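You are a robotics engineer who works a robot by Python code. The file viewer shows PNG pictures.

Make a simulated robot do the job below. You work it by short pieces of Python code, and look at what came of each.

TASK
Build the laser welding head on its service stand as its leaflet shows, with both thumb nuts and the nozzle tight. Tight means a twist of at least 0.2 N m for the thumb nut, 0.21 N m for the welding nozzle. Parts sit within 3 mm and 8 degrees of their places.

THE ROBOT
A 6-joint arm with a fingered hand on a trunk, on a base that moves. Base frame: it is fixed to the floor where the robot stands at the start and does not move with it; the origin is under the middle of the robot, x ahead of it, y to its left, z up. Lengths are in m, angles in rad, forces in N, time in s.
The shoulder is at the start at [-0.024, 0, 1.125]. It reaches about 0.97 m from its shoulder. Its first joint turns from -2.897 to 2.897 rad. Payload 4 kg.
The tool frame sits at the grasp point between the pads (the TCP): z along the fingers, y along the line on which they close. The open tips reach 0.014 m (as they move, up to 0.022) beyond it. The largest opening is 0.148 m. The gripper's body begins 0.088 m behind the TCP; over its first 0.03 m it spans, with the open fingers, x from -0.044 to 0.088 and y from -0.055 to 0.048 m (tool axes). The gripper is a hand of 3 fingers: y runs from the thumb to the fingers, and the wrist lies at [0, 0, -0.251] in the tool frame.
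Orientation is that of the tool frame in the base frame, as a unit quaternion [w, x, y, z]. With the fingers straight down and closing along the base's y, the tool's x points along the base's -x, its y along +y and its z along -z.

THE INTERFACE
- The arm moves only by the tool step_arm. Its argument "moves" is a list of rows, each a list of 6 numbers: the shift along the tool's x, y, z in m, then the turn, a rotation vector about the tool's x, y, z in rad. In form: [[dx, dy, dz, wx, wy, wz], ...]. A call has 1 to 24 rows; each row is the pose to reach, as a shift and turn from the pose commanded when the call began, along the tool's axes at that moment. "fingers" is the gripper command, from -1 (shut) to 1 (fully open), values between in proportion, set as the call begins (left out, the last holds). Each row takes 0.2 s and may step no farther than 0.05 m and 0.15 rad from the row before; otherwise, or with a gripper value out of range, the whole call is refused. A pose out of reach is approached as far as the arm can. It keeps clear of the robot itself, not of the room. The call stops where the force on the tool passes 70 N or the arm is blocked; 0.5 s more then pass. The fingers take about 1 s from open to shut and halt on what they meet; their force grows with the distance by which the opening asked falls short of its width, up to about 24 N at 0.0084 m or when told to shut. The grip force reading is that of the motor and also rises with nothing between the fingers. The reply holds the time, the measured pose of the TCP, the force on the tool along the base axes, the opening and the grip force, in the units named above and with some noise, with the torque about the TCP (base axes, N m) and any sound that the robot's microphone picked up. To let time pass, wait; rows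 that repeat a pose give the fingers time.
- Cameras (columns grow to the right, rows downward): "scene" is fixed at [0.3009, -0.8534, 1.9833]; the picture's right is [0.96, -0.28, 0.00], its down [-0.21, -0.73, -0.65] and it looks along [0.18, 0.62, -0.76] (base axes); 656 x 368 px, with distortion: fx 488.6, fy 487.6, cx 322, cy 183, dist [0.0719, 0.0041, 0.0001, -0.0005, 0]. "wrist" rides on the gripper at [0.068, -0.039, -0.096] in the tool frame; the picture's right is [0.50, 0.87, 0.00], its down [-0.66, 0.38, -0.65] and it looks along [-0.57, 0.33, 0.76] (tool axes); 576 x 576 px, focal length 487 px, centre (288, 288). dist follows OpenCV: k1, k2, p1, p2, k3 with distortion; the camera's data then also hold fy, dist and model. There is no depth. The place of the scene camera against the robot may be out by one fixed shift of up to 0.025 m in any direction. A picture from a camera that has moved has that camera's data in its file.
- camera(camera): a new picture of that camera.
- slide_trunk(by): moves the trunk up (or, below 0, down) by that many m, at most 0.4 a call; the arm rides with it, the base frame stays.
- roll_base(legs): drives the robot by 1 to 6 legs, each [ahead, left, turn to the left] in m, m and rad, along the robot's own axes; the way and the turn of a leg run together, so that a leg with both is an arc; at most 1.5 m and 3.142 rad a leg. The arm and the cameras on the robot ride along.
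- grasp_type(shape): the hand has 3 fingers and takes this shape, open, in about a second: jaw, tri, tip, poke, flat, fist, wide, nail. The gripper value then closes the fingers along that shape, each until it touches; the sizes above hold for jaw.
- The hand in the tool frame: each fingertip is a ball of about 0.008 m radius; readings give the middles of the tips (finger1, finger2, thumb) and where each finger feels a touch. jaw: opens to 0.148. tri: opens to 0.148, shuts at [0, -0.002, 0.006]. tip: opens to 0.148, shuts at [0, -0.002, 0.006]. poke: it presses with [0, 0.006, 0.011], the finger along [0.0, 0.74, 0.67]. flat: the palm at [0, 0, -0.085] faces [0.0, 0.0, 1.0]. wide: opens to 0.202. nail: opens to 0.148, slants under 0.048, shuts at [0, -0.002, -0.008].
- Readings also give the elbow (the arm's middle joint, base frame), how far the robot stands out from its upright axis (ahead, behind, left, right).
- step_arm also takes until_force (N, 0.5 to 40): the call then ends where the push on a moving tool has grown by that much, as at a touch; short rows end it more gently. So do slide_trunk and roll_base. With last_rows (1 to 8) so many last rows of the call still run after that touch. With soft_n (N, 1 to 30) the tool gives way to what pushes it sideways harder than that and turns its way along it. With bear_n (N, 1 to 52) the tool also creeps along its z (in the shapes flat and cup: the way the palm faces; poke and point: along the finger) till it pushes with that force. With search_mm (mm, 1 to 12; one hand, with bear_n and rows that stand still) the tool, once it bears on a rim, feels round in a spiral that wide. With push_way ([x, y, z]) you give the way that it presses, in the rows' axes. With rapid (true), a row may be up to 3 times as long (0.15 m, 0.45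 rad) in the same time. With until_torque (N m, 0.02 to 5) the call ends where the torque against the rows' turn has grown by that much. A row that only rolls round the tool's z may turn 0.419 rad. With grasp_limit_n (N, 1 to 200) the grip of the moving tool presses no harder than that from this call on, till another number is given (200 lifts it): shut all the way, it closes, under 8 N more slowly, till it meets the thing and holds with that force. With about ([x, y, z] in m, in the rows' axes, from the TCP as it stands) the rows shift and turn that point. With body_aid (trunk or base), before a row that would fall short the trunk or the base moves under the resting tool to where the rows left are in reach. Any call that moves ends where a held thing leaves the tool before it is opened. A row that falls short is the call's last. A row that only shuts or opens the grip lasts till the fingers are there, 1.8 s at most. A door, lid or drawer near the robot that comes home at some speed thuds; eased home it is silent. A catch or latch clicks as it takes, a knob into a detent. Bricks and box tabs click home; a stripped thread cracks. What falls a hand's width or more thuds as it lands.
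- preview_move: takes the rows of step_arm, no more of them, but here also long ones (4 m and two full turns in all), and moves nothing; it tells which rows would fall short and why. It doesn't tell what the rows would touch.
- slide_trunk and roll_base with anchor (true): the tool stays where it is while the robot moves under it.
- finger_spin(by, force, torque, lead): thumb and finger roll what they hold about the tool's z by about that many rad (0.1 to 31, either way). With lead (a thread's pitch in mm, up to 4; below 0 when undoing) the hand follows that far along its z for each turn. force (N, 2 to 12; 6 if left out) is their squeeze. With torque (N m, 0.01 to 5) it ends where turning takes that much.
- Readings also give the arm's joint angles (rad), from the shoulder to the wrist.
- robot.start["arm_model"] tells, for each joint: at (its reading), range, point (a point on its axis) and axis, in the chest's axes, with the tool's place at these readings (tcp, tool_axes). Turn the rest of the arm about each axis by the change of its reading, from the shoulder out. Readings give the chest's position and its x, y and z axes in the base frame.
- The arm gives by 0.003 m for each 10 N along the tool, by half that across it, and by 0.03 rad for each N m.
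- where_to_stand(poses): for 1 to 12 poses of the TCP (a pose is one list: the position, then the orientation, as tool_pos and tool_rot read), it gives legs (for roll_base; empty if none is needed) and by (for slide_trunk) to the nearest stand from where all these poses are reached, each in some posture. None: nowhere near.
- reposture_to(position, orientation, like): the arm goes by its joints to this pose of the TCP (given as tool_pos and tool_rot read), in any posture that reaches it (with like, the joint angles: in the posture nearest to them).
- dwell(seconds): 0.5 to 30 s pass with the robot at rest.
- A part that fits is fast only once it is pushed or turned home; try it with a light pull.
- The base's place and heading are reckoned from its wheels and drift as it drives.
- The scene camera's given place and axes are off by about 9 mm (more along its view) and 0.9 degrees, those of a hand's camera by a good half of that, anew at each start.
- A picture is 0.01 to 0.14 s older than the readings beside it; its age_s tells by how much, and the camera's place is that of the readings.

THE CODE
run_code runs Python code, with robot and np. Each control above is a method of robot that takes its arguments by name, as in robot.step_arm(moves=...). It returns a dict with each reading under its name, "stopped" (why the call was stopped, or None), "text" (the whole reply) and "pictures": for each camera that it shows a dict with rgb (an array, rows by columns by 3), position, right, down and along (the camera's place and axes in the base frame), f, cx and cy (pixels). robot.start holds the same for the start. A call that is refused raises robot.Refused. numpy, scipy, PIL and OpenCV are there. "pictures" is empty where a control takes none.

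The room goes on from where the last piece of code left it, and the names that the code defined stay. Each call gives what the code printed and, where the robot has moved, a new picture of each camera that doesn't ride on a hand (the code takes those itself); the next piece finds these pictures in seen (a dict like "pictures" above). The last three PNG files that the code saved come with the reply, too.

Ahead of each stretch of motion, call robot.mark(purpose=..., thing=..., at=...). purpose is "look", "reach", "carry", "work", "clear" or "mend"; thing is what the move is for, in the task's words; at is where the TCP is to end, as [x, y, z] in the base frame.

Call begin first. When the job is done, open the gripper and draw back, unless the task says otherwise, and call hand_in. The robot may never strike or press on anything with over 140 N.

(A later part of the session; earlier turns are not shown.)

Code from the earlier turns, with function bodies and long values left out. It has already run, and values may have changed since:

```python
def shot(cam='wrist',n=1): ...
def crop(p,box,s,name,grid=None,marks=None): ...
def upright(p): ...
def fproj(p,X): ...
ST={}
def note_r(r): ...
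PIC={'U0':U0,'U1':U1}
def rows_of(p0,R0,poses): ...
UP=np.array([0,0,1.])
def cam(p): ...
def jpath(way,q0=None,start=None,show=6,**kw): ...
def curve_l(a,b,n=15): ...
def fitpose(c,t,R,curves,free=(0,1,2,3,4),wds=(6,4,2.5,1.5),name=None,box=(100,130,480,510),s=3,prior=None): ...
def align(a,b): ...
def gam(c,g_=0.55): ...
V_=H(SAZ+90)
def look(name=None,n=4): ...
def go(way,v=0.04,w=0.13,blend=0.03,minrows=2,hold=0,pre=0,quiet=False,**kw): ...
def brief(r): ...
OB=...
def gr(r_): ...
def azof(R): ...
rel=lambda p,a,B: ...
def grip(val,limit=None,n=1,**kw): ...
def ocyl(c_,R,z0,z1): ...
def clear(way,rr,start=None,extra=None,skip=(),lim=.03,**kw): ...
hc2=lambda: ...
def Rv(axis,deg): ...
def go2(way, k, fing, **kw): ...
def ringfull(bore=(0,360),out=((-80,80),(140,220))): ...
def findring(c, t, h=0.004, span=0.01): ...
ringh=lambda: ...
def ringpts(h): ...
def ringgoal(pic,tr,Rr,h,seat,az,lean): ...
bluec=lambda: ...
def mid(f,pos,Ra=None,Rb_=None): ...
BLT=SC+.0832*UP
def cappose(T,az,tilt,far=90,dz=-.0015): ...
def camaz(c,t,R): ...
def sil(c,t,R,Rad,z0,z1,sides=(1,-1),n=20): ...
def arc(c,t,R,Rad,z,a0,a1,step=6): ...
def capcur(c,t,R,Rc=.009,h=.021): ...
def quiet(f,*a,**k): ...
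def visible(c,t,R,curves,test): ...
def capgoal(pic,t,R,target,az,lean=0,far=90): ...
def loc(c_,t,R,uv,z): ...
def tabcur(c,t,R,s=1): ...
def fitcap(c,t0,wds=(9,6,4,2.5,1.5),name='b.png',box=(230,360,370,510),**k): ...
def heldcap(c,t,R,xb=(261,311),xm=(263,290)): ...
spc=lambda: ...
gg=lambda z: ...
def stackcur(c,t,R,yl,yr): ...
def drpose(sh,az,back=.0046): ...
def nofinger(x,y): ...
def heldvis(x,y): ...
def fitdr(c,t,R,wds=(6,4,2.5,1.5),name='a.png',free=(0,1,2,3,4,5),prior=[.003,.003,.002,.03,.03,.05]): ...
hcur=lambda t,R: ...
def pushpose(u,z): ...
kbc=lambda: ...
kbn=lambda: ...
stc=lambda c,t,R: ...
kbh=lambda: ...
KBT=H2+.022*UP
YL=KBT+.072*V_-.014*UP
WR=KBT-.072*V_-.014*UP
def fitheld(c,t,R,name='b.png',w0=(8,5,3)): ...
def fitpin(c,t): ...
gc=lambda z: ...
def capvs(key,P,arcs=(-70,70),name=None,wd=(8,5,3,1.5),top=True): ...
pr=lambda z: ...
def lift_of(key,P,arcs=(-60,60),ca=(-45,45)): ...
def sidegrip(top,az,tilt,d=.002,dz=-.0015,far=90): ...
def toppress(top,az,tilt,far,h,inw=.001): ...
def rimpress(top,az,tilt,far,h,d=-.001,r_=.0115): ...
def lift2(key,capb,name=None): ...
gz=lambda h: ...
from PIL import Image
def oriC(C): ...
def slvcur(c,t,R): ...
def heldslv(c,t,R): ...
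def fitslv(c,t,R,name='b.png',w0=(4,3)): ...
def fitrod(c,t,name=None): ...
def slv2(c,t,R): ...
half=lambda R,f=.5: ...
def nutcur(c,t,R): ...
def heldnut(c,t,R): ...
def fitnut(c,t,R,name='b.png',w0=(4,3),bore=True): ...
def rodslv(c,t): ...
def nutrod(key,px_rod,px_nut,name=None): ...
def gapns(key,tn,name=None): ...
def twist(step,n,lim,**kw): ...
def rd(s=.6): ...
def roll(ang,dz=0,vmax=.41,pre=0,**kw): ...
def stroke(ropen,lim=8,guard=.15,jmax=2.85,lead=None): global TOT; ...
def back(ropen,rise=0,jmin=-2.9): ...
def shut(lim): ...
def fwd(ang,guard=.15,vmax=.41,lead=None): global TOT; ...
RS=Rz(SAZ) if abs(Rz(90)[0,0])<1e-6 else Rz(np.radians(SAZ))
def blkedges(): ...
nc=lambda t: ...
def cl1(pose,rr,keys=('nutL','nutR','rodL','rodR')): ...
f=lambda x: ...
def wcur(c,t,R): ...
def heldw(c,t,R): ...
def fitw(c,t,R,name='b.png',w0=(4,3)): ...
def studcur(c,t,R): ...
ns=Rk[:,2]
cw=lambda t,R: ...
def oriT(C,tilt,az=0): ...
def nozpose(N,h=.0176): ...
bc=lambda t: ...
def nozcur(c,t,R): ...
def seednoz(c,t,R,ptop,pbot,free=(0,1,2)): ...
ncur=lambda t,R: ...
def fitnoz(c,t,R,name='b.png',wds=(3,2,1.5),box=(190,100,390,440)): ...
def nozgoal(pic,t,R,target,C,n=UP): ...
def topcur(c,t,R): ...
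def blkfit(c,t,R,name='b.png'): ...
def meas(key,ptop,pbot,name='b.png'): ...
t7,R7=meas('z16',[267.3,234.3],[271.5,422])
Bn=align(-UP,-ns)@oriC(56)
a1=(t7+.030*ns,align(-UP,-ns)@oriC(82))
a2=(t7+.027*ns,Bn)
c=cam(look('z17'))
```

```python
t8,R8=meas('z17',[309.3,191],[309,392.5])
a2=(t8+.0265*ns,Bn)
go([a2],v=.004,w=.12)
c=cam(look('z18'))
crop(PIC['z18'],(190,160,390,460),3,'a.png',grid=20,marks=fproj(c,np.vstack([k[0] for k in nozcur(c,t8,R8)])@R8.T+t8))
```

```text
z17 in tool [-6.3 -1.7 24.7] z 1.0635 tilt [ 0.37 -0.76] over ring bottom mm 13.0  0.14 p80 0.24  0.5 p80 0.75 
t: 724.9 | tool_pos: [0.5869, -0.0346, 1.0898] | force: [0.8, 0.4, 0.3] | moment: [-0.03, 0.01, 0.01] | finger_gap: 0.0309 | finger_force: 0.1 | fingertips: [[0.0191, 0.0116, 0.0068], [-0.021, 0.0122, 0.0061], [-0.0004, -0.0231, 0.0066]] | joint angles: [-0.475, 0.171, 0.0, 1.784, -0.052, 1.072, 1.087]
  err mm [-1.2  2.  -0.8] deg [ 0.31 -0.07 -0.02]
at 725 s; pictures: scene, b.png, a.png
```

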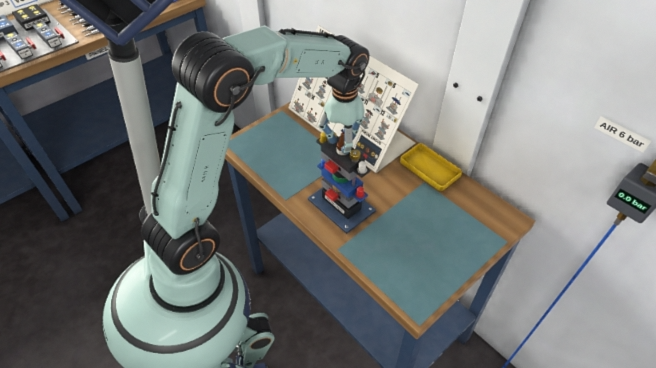

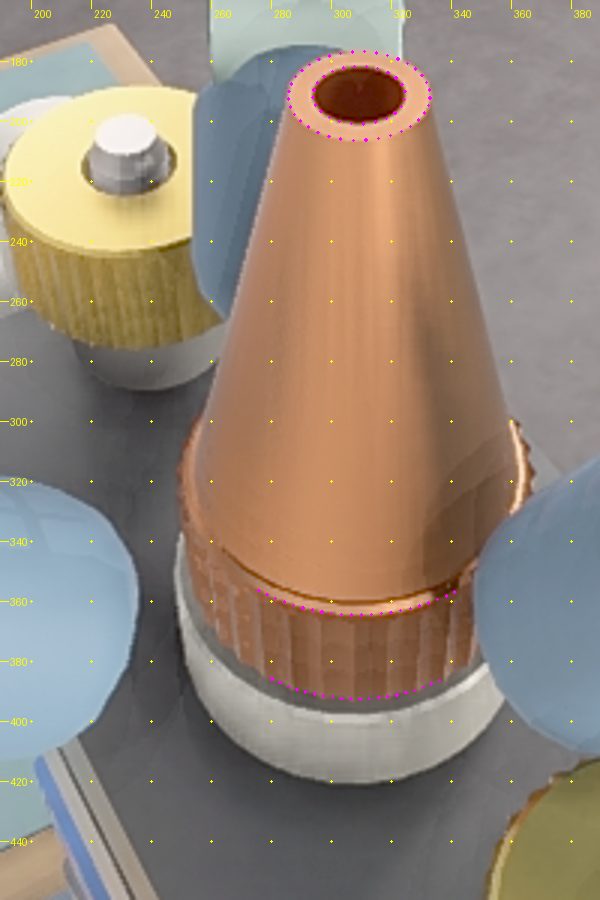

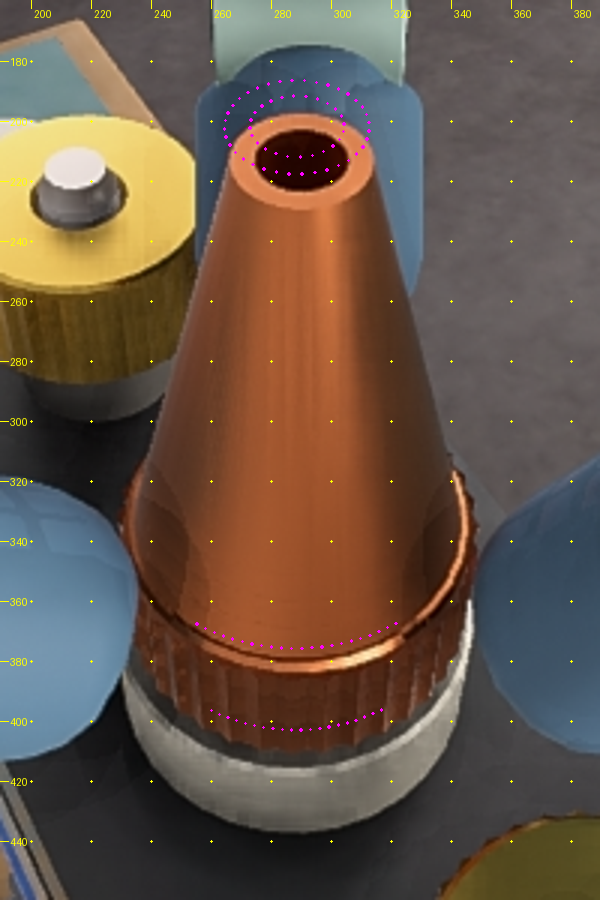

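```python
t9,R9=meas('z18',[290,212.7],[289,410])
print(azof(ST['cmd'][1]))
a3=(t9+.0170*ns,Bn)
r=go([a3],v=.004,until_force=3)
c=cam(look('z19'))
Image.fromarray(PIC['z19']['rgb']).save('a.png')
t10,R10=fitnoz(c,t9,R9,name='c.png',wds=(8,5,3,1.5))
print(rel(PIC['z19'],t10,R10)[0])
```

```text
z18 in tool [-0.4  0.8 26.4] z 1.0617 tilt [ 0.38 -0.65] over ring bottom mm 13.09  0.12 p80 0.27  0.48 p80 0.86
55.97774665546677
t: 726.0 | tool_pos: [0.5882, -0.0363, 1.0795] | force: [-0.1, 0.9, -0.3] | moment: [0.0, 0.0, 0.03] | finger_gap: 0.0309 | finger_force: 0.1 | fingertips: [[0.0191, 0.0116, 0.0068], [-0.021, 0.0122, 0.0061], [-0.0004, -0.0231, 0.0066]] | joint angles: [-0.469, 0.183, 0.0, 1.798, -0.052, 1.047, 1.084]
  err mm [ 0.  -0.9  0.7] deg [0.3  0.18 0.04]
fit [ 0.5868 -0.0368  1.0573] rot [ 8.1  -0.63  0.  ] med 0.14 p80 0.44 sd [0.0001 0.0001 0.0003 0.006  0.0034]
[ 0.0001 -0.0004  0.0221]
at 726 s; pictures: scene, b.png, a.png, c.png
```

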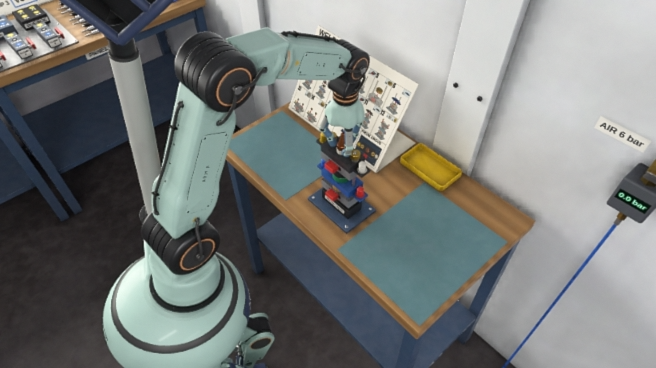

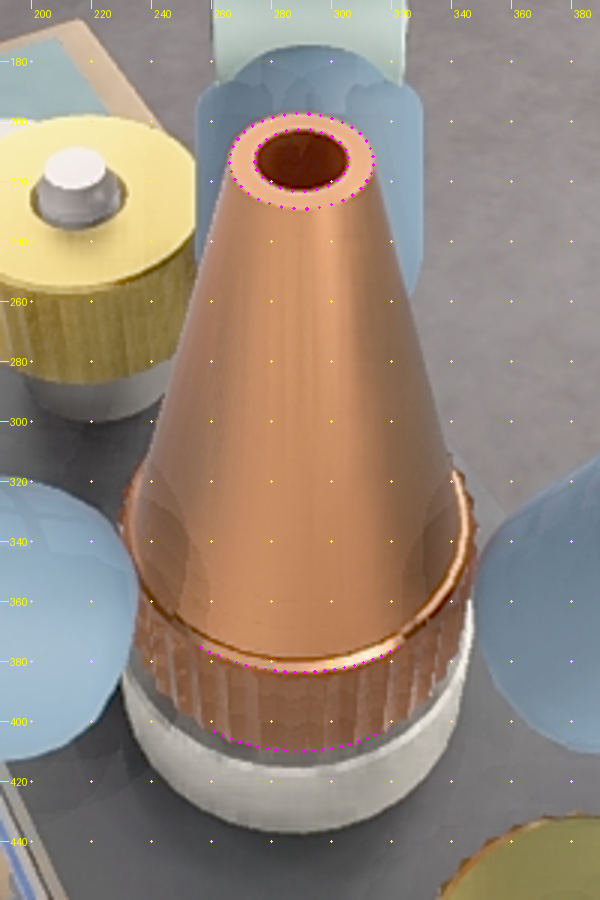

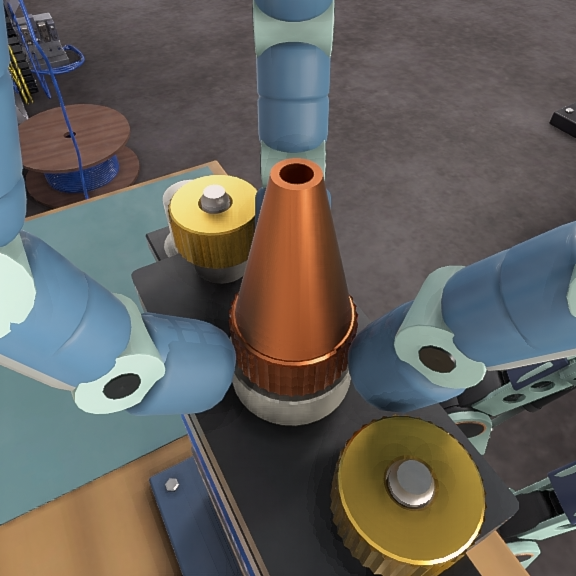

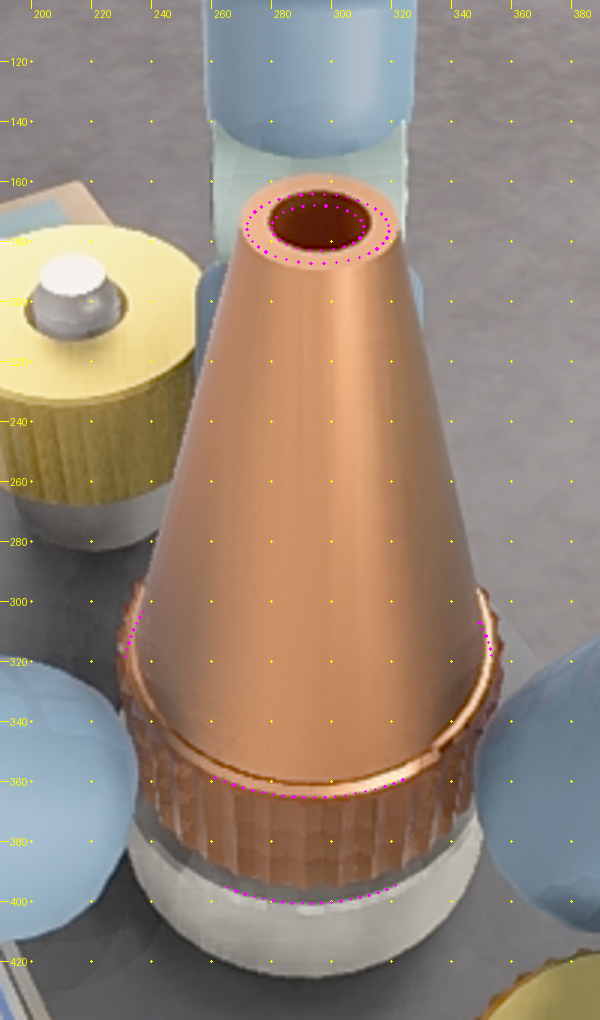

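```python
t10,R10=meas('z19',[296.3,173.3],[293.5,395.5],'c.png')
q=rel(PIC['z19'],t10,R10)[0]
if np.linalg.norm(q[:2])<.0018 and .015<q[2]<.0188:
    robot.mark(purpose='work',thing='welding nozzle',at=ST['cmd'][0].tolist())
    r=shut(22);brief(r)
    pa=upright(shot('wrist',1))
    j0=r['joint angles'][6]
    rows=[[0,0,0,0,0,float(a)] for a in np.cumsum([.035]*4+[.025]*12)]
    r=robot.step_arm(moves=rows,until_torque=.28);note_r(r);brief(r);print(r['joint angles'][6]-j0)
    pb=upright(shot('wrist',1))
    r=grip(gr(.0232),limit=200)
    look('z20')
    crop(pa,(190,140,390,440),3,'a.png',grid=20);crop(pb,(190,140,390,440),3,'b.png',grid=20);crop(PIC['z20'],(190,140,390,440),3,'c.png',grid=20)
```

```text
z19 in tool [ 0.1 -0.6 16.8] z 1.0626 tilt [ 0.58 -0.95] over ring bottom mm 13.01  0.11 p80 0.21  0.55 p80 0.8 
t: 726.9 | tool_pos: [0.5879, -0.036, 1.0794] | force: [-1.1, 0.6, 0.8] | mean force: [-0.43, 0.56, 0.37] | moment: [-0.01, 0.03, -0.05] | finger_gap: 0.0238 | finger_force: 15.3 | fingertips: [[0.0172, 0.0093, 0.0067], [-0.0153, 0.0082, 0.0064], [0.0002, -0.0201, 0.0062]] | touch: [[0.0123, 0.007, 0.0057], [-0.0123, 0.0066, 0.0053], [-0.001, -0.0154, 0.0062]] | joint angles: [-0.469, 0.183, 0.0, 1.798, -0.052, 1.047, 1.084]
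t: 730.2 | tool_pos: [0.5877, -0.0361, 1.079] | force: [0.2, -0.2, -0.6] | moment: [0.08, -0.04, 0.31] | finger_gap: 0.0248 | finger_force: 21.7 | fingertips: [[0.0184, 0.008, 0.0049], [-0.0155, 0.0099, 0.0044], [0.0002, -0.0201, 0.0062]] | touch: [[0.0137, 0.0055, 0.0049], [-0.011, 0.0076, 0.0049], [0.0005, -0.0155, 0.0064]] | joint angles: [-0.471, 0.183, 0.0, 1.798, -0.052, 1.047, 1.328] | stopped in row 10: the torque grew by the amount asked; the commanded pose is now the measured one
0.244
t: 731.0 | tool_pos: [0.5871, -0.035, 1.0782] | force: [1.1, -0.4, -0.1] | mean force: [-0.07, -0.33, -0.17] | moment: [0.03, 0.01, 0.01] | finger_gap: 0.0294 | finger_force: 0.0 | fingertips: [[0.0206, 0.0086, 0.0054], [-0.0163, 0.0124, 0.0049], [-0.0003, -0.0225, 0.0063]] | touch: [-, -, [0.001, -0.0145, 0.0063]] | joint angles: [-0.471, 0.183, 0.0, 1.798, -0.052, 1.049, 1.337]
at 731 s; pictures: scene, a.png, b.png, c.png
```

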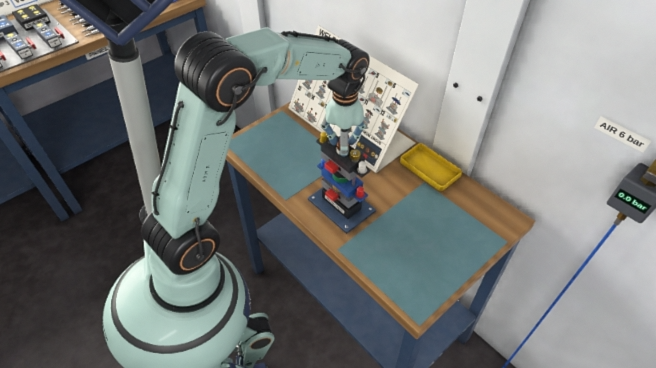

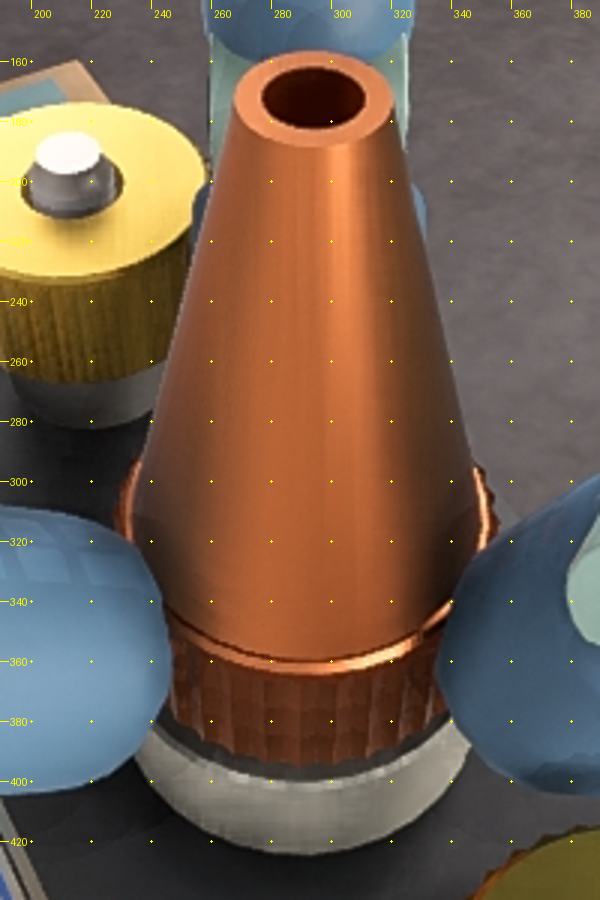

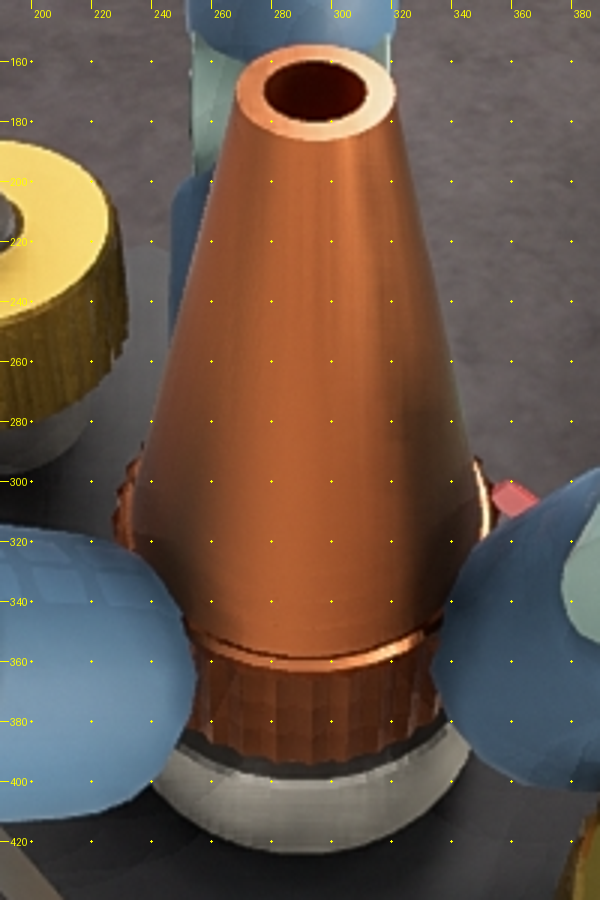

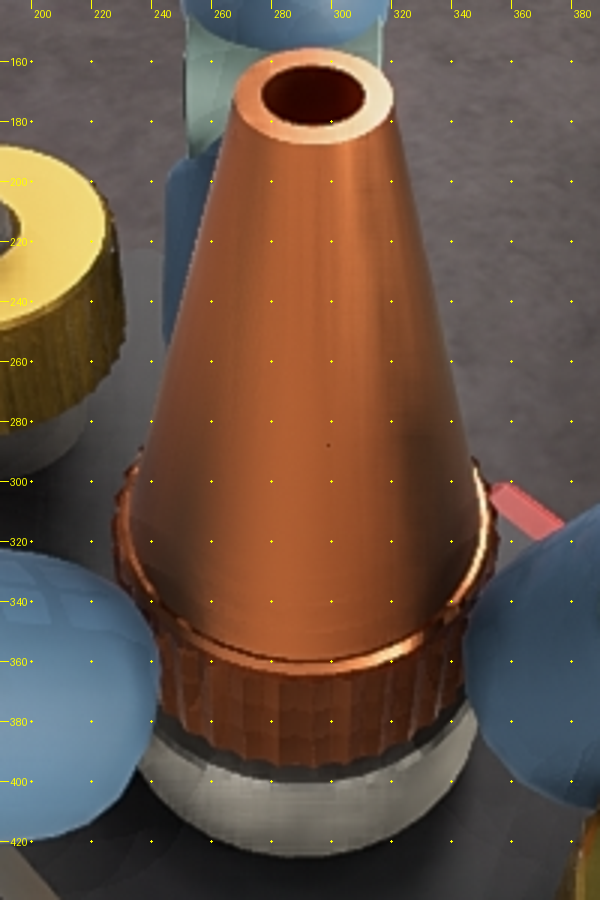

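```python
OB['nozS']=ocyl(t10,.015,t10[2],t10[2]+.0145);OB['nozT']=ocyl(t10,.009,t10[2],t10[2]+.0525)
p0,R0=ST['cmd'];C0=azof(R0);print(C0)
up1=(p0+.022*ns,R0);up2=(p0+.078*ns,oriC(C0+15))
fin=(np.array([.455,-.098,1.16]),oriC(175))
way=[up2,(np.array([.53,-.062,1.17]),oriC(110)),fin]
clear([up1],.0235);clear(way[:1],.05,start=up1,lim=.05);clear(way,.082,start=up2,lim=.06)
jpath([up1]+way)
print(robot.preview_move(moves=rows_of(p0,R0,[up1]+way))['text'])
```

```text
41.61843249286166
clear {'rodL': (6, 'th0', 0.0), 'rodR': (16, 'f20', 0.0), 'kbS': (13, 'f10', 0.0), 'kbT': (27, 'f20', 0.0), 'studS': (7, 'f10', 0.0), 'slL': (8, 'th0', 0.0), 'slR': (14, 'f20', 0.0), 'nutR': (7, 'f20', 0.0), 'nutL': (-2, 'th0', 0.0), 'wS': (3, 'f10', 0.0), 'nozS': (-1, 'f20', 0.0), 'nozT': (5, 'f20', 0.0)}
clear {'rodL': (10, 'th0', 0.0), 'rodR': (25, 'f20', 0.0), 'kbS': (35, 'f20', 0.0), 'kbT': (50, 'th0', 0.0), 'studS': (37, 'f10', 0.0), 'ycapS': (31, 'th0', 0.0), 'wcapS': (43, 'f20', 0.0), 'slL': (24, 'th0', 0.0), 'slR': (32, 'f20', 0.0), 'nutR': (20, 'f20', 0.0), 'nutL': (11, 'th0', 0.0), 'wS': (37, 'f10', 0.0), 'nozS': (30, 'f20', 0.0), 'nozT': (32, 'f20', 0.0)}
clear {'nozT': (50, 'f20', 14.75)}
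rows 21 bad 0 min|j5| 1.05 max step [0.01 0.02 0.   0.05 0.01 0.07 0.12] end [-0.51 -0.26  0.    2.09 -0.07  1.2  -0.95]
every row is in reach
fingertips at the last pose, as now bent (base frame): [[0.435, -0.087, 1.155], [0.473, -0.088, 1.156], [0.453, -0.121, 1.155]]
at 731 s; pictures: scene
```

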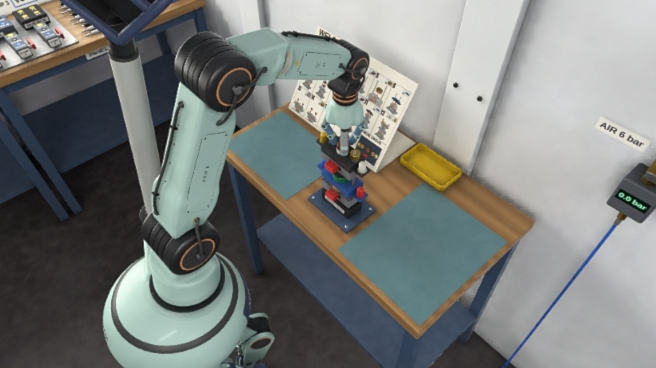

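```python
robot.mark(purpose='clear',thing='welding nozzle',at=fin[0].tolist())
go([up1],v=.012)
go(way,v=.035,w=.14,fingers=1)
c=cam(look('fin',6))
crop(PIC['fin'],(100,130,480,560),2.4,'a.png')
Image.fromarray(PIC['fin']['rgb']).save('b.png')
s=shot('scene',6);crop(s,(270,95,410,245),6,'c.png')
```

```text
t: 731.9 | tool_pos: [0.5878, -0.0365, 1.1021] | force: [-0.2, -0.2, -0.1] | moment: [0.0, 0.04, -0.02] | finger_gap: 0.0301 | finger_force: 0.1 | fingertips: [[0.0195, 0.0095, 0.0066], [-0.0192, 0.0118, 0.0046], [-0.0003, -0.0225, 0.0063]] | joint angles: [-0.475, 0.161, 0.0, 1.763, -0.052, 1.107, 1.337]
  err mm [-0.6 -1.   0.8] deg [-0.02 -0.11 -0.1 ]
t: 736.1 | tool_pos: [0.4555, -0.0986, 1.1607] | force: [0.6, -0.1, 0.9] | moment: [-0.04, 0.01, -0.02] | finger_gap: 0.1477 | finger_force: 0.1 | fingertips: [[0.0712, 0.0414, 0.0062], [-0.0704, 0.0413, 0.0061], [-0.0003, -0.0816, 0.0057]] | joint angles: [-0.515, -0.269, 0.0, 2.093, -0.07, 1.201, -0.949]
  err mm [-0.2 -0.4  1. ] deg [ 0.13 -0.   -0.14]
at 736 s; pictures: scene, a.png, b.png, c.png
```

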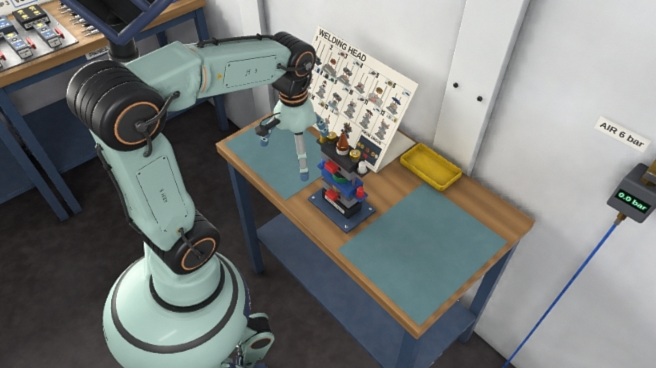

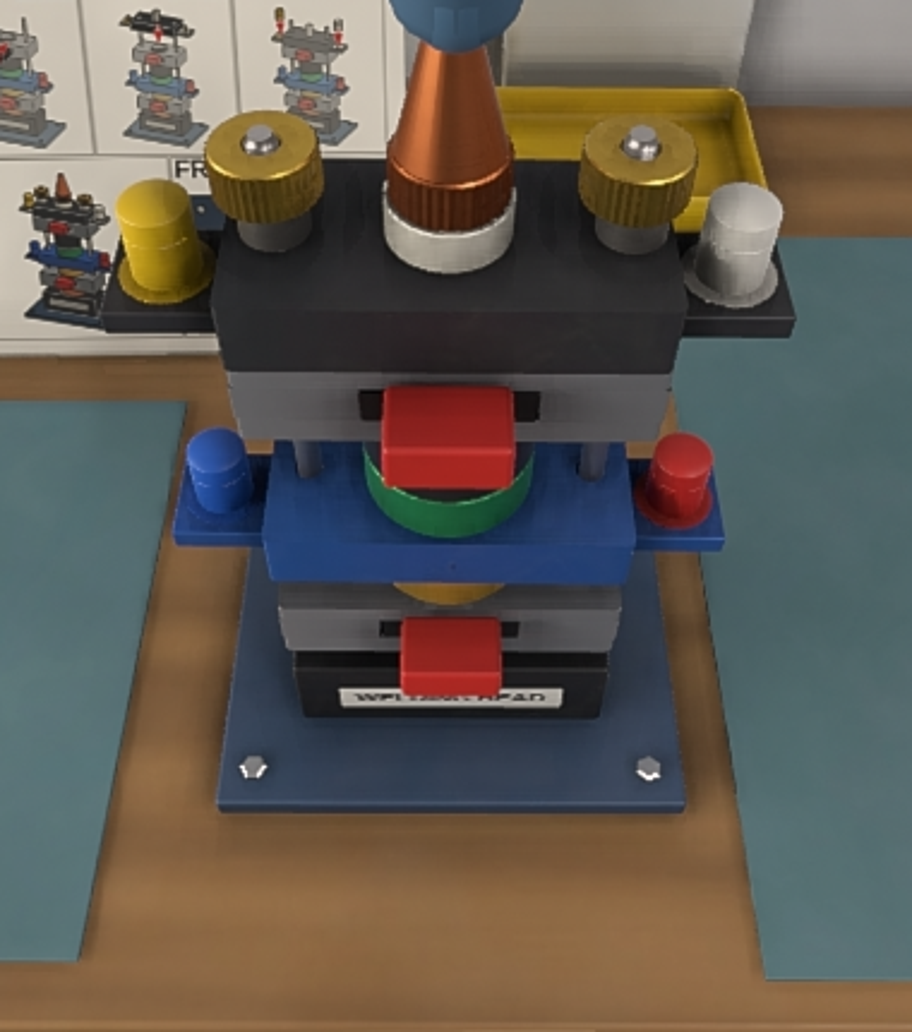

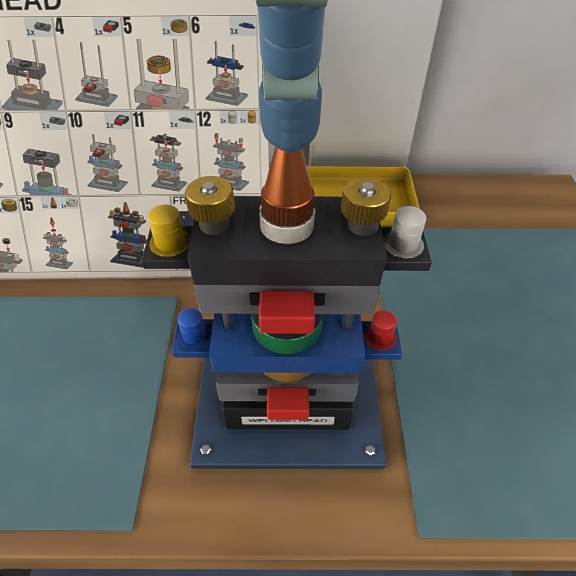

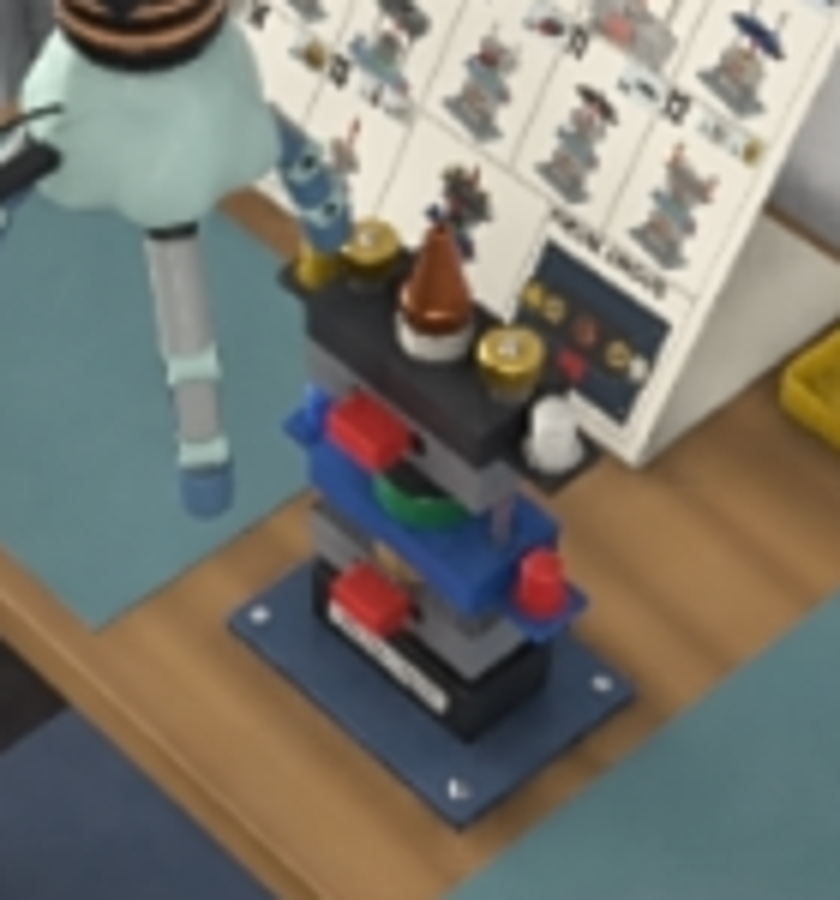

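```python
for k in('dr1','dr2S','h1','h2','blueS','kbS'):
    print(k,[np.round(x.cell_contents,4) for x in OB[k].__closure__])
tkf,Rkf=fitpose(gam(c),KBT,RS,[curve_l([-.0277,.05,-.0003],[-.0277,-.05,-.0003],40),curve_l([-.028,.05,-.022],[-.028,-.05,-.022],40),curve_l([-.025,.0558,0],[-.012,.0558,0],10),curve_l([-.025,-.0558,0],[-.012,-.0558,0],10),curve_l([.0277,.03,0],[.0277,.018,0],8),curve_l([.0277,-.03,0],[.0277,-.018,0],8)],free=(0,1,2),wds=(5,3,1.5))
off=tkf-KBT;print(off)
M=[]
for k in('dr1','dr2S'):
    az,cc,hf=[x.cell_contents for x in OB[k].__closure__]
    Rb=RS
    for z in(-1,1):
        M+=list(curve_l([-hf[0],-hf[1],z*hf[2]],[-hf[0],hf[1],z*hf[2]],14)[0]@Rb.T+cc+off)
crop(gam(c),(200,270,380,440),5,'a.png',grid=20,marks=fproj(c,np.array(M)))
for P in(YL,WR,BLT+.072*V_-.014*UP,BLT-.072*V_-.014*UP): print(fproj(c,P)[0].round())
im=Image.new('RGB',(1000,500))
for i,P in enumerate((YL,WR,BLT+.072*V_-.014*UP,BLT-.072*V_-.014*UP)):
    u=fproj(c,P+.008*UP)[0];im.paste(Image.fromarray(gam(c)['rgb']).crop((int(u[0])-25,int(u[1])-35,int(u[0])+25,int(u[1])+35)).resize((250,350),Image.BICUBIC),(250*i,0))
im.crop((0,0,1000,350)).save('b.png')
print([k for k in PIC])
```

```text
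dr1 [np.float64(24.9), array([ 0.5529, -0.0516,  0.9007]), array([0.011, 0.016, 0.008])]
dr2S [np.float64(24.9), array([ 0.5529, -0.0516,  1.0189]), array([0.0105, 0.0155, 0.0075])]
h1 [np.float64(24.9), array([ 0.5878, -0.0354,  0.8972]), array([0.028 , 0.0556, 0.0142])]
h2 [np.float64(24.9), array([ 0.5878, -0.0354,  1.0154]), array([0.028 , 0.0556, 0.014 ])]
blueS [np.float64(24.9), array([ 0.5878, -0.0354,  0.9404]), array([0.028 , 0.0556, 0.011 ])]
kbS [np.float64(24.9), array([ 0.5878, -0.0354,  1.0404]), array([0.028 , 0.0556, 0.011 ])]
fit [ 0.5868 -0.0346  1.0516] rot [0. 0. 0.] med 0.08 p80 0.36 sd [0.0003 0.0002 0.0003]
[-0.001   0.0008  0.0002]
[172. 242.]
[405. 242.]
[195. 335.]
[382. 335.]
['U0', 'U1', 'U2', 'c1', 'c2', 'c3', 'c4', 'c5', 'c6', 'c7', 'c8', 'c9', 'g1', 'g2', 'g3', 'g4', 'g5', 'g6', 'g7', 'g8', 'd1', 'd2', 'd3', 'd4', 'd5', 'd6', 'd7', 'd8', 'd9', 'o1', 'o2', 'o3', 'o4', 'o5', 'o6', 'o7', 'o8', 'o9', 'o10', 'o11', 'o12', 'b1', 'b2', 'b3', 'b4', 'b5', 'b6', 'bc1', 'bc2', 'bc3', 'bc4', 'bc5', 'bc6', 'bc7', 'rc1', 'rc2', 'rc3', 'rc4', 'rc5', 'rc6', 'n1', 'n2', 'n3', 'n4', 'n5', 'n6', 'k1', 'k2', 'k3', 'k4', 'k5', 'k6', 'h1', 'h2', 'h3', 'h4', 'h5', 'h6', 'h7', 'e1', 'e2', 'e3', 'e4', 'e5', 'e6', 'e7', 'e8', 'm1', 'm2', 'm3', 'm4', 'm5', 'm6', 'm7', 'm8', 'y1', 'y2', 'y3', 'y4', 'y5', 'y6', 'y7', 'y8', 'y9', 'y10', 'y11', 'p1', 'p2', 'p3', 'p4', 'p5', 'p6', 'p7', 'p8', 'p9', 'p10', 'p11', 'p12', 'q1', 'q2', 'q3', 'q4', 's0', 'wc0', 'wc1', 'wc2', 'wc3', 'wc4', 'wc5', 'sl0', 'sl1', 'sl2', 'sl3', 'sl4', 'sl5', 'sm0', 'sm1', 'sm2', 'sm3', 'sm4', 'sm5', 'sm6', 'n0', 'n7', 'n8', 'n9', 'n10', 'm0', 'm9', 'k0', 'w0', 'w1', 'w2', 'w3', 'w4', 'w5', 'w6', 'w7', 'z0', 'z1', 'z2', 'z3', 'z4', 'z5', 'z6', 'z7', 'z8', 'z9', 'z10', 'z11', 'z12', 'z13', 'z14', 'z15',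 'z16', 'z17', 'z18', 'z19', 'z20', 'fin']
at 736 s; pictures: a.png, b.png
```

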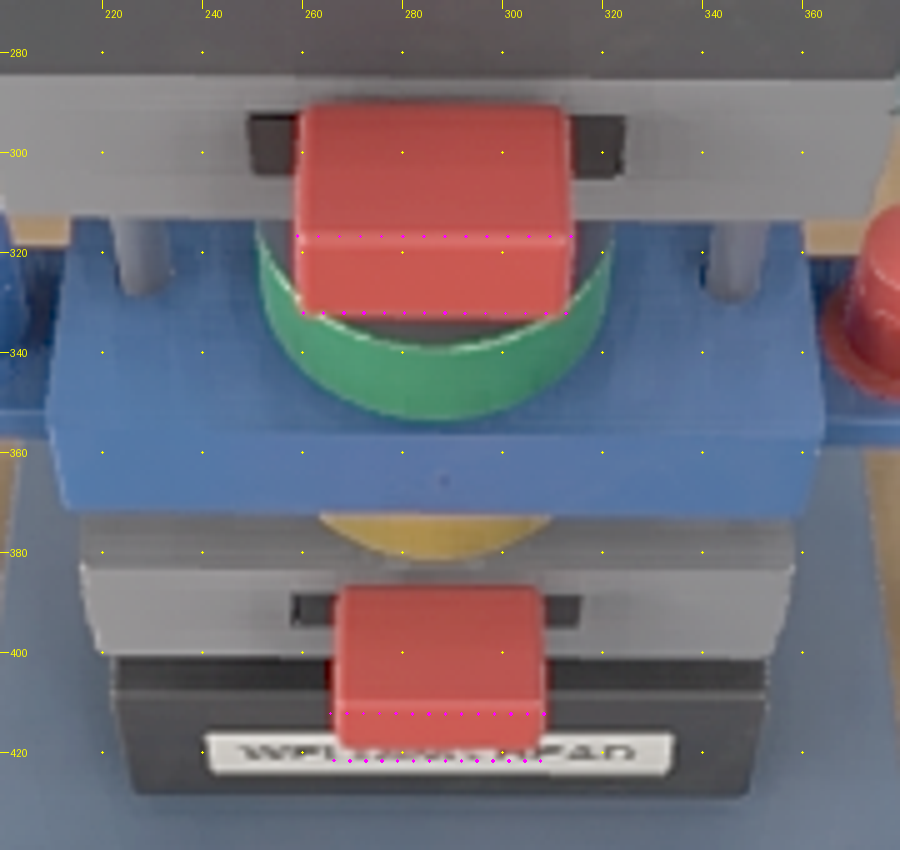

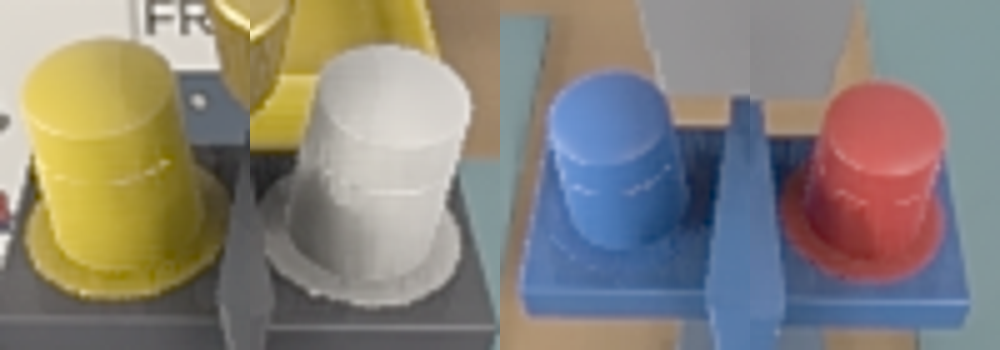

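```python
big=look('fin2',16);c=cam(big)
im=Image.new('RGB',(1200,840))
for i,P in enumerate((BLT+.072*V_-.014*UP,BLT-.072*V_-.014*UP)):
    u=fproj(c,P+.006*UP)[0];a=big['rgb'][int(u[1])-28:int(u[1])+28,int(u[0])-20:int(u[0])+20].astype(float)
    a=np.clip((a-np.percentile(a,1))/(np.percentile(a,97)-np.percentile(a,1)),0,1)**.8*255
    im.paste(Image.fromarray(a.astype(np.uint8)).resize((600,840),Image.BICUBIC),(600*i,0))
im.save('a.png')
for nm,sg in(('blue',1),('red',-1)):
    P=BLT+sg*.072*V_-.014*UP+off
    tab=[curve_l([-.0158,-.011,0],[-.0158,.010,0],14),curve_l([-.0158,-.011,-.008],[-.0158,.010,-.008],14)]
    (tb,_),s=quiet(fitpose,gam(c),P,RS,tab,free=(2,),wds=(4,2.5,1.5))
    (tc,_),s2=quiet(fitpose,gam(c),tb+.0005*UP,RS,arc(c,tb,RS,.0089,.022,100,260,6)+sil(c,tb,RS,.009,.008,.019),free=(1,2),wds=(4,2.5,1.5),name='b.png' if sg>0 else 'c.png',box=tuple((np.tile(fproj(c,P+.006*UP)[0],2)+[-25,-30,25,30]).astype(int)),s=10)
    print(nm,'tab',(tb-P)*1000,'cap-tab',(tc-tb)*1000,s.split('med')[1][:14],s2.split('med')[1][:14])
```

```text
blue tab [0.    0.    2.495] cap-tab [ 0.     -0.1039 -0.9307]  0.04 p80 0.13  0.17 p80 0.3 
red tab [0.  0.  0.1] cap-tab [ 0.      0.2639 -1.4006]  0.14 p80 0.24  0.15 p80 0.33
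at 736 s; pictures: a.png, b.png, c.png
```

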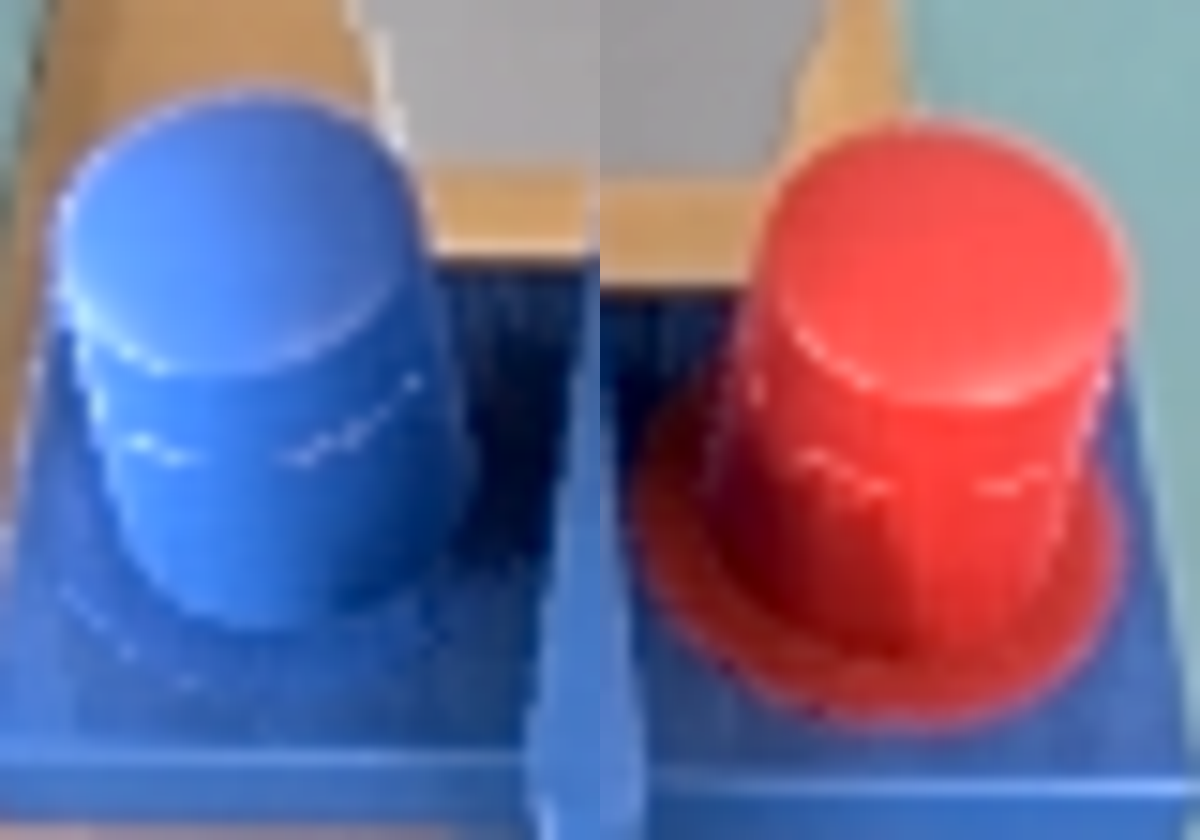

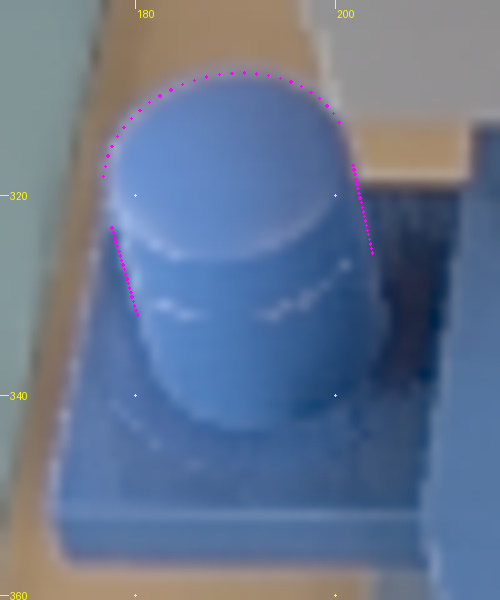

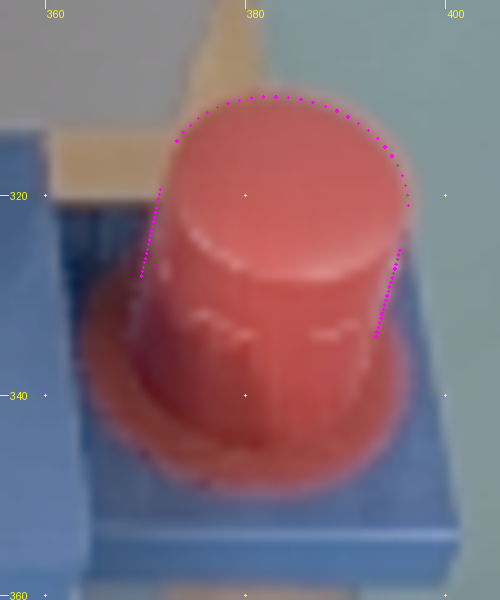

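Request:
hand_in()

```text
Handed in.
```

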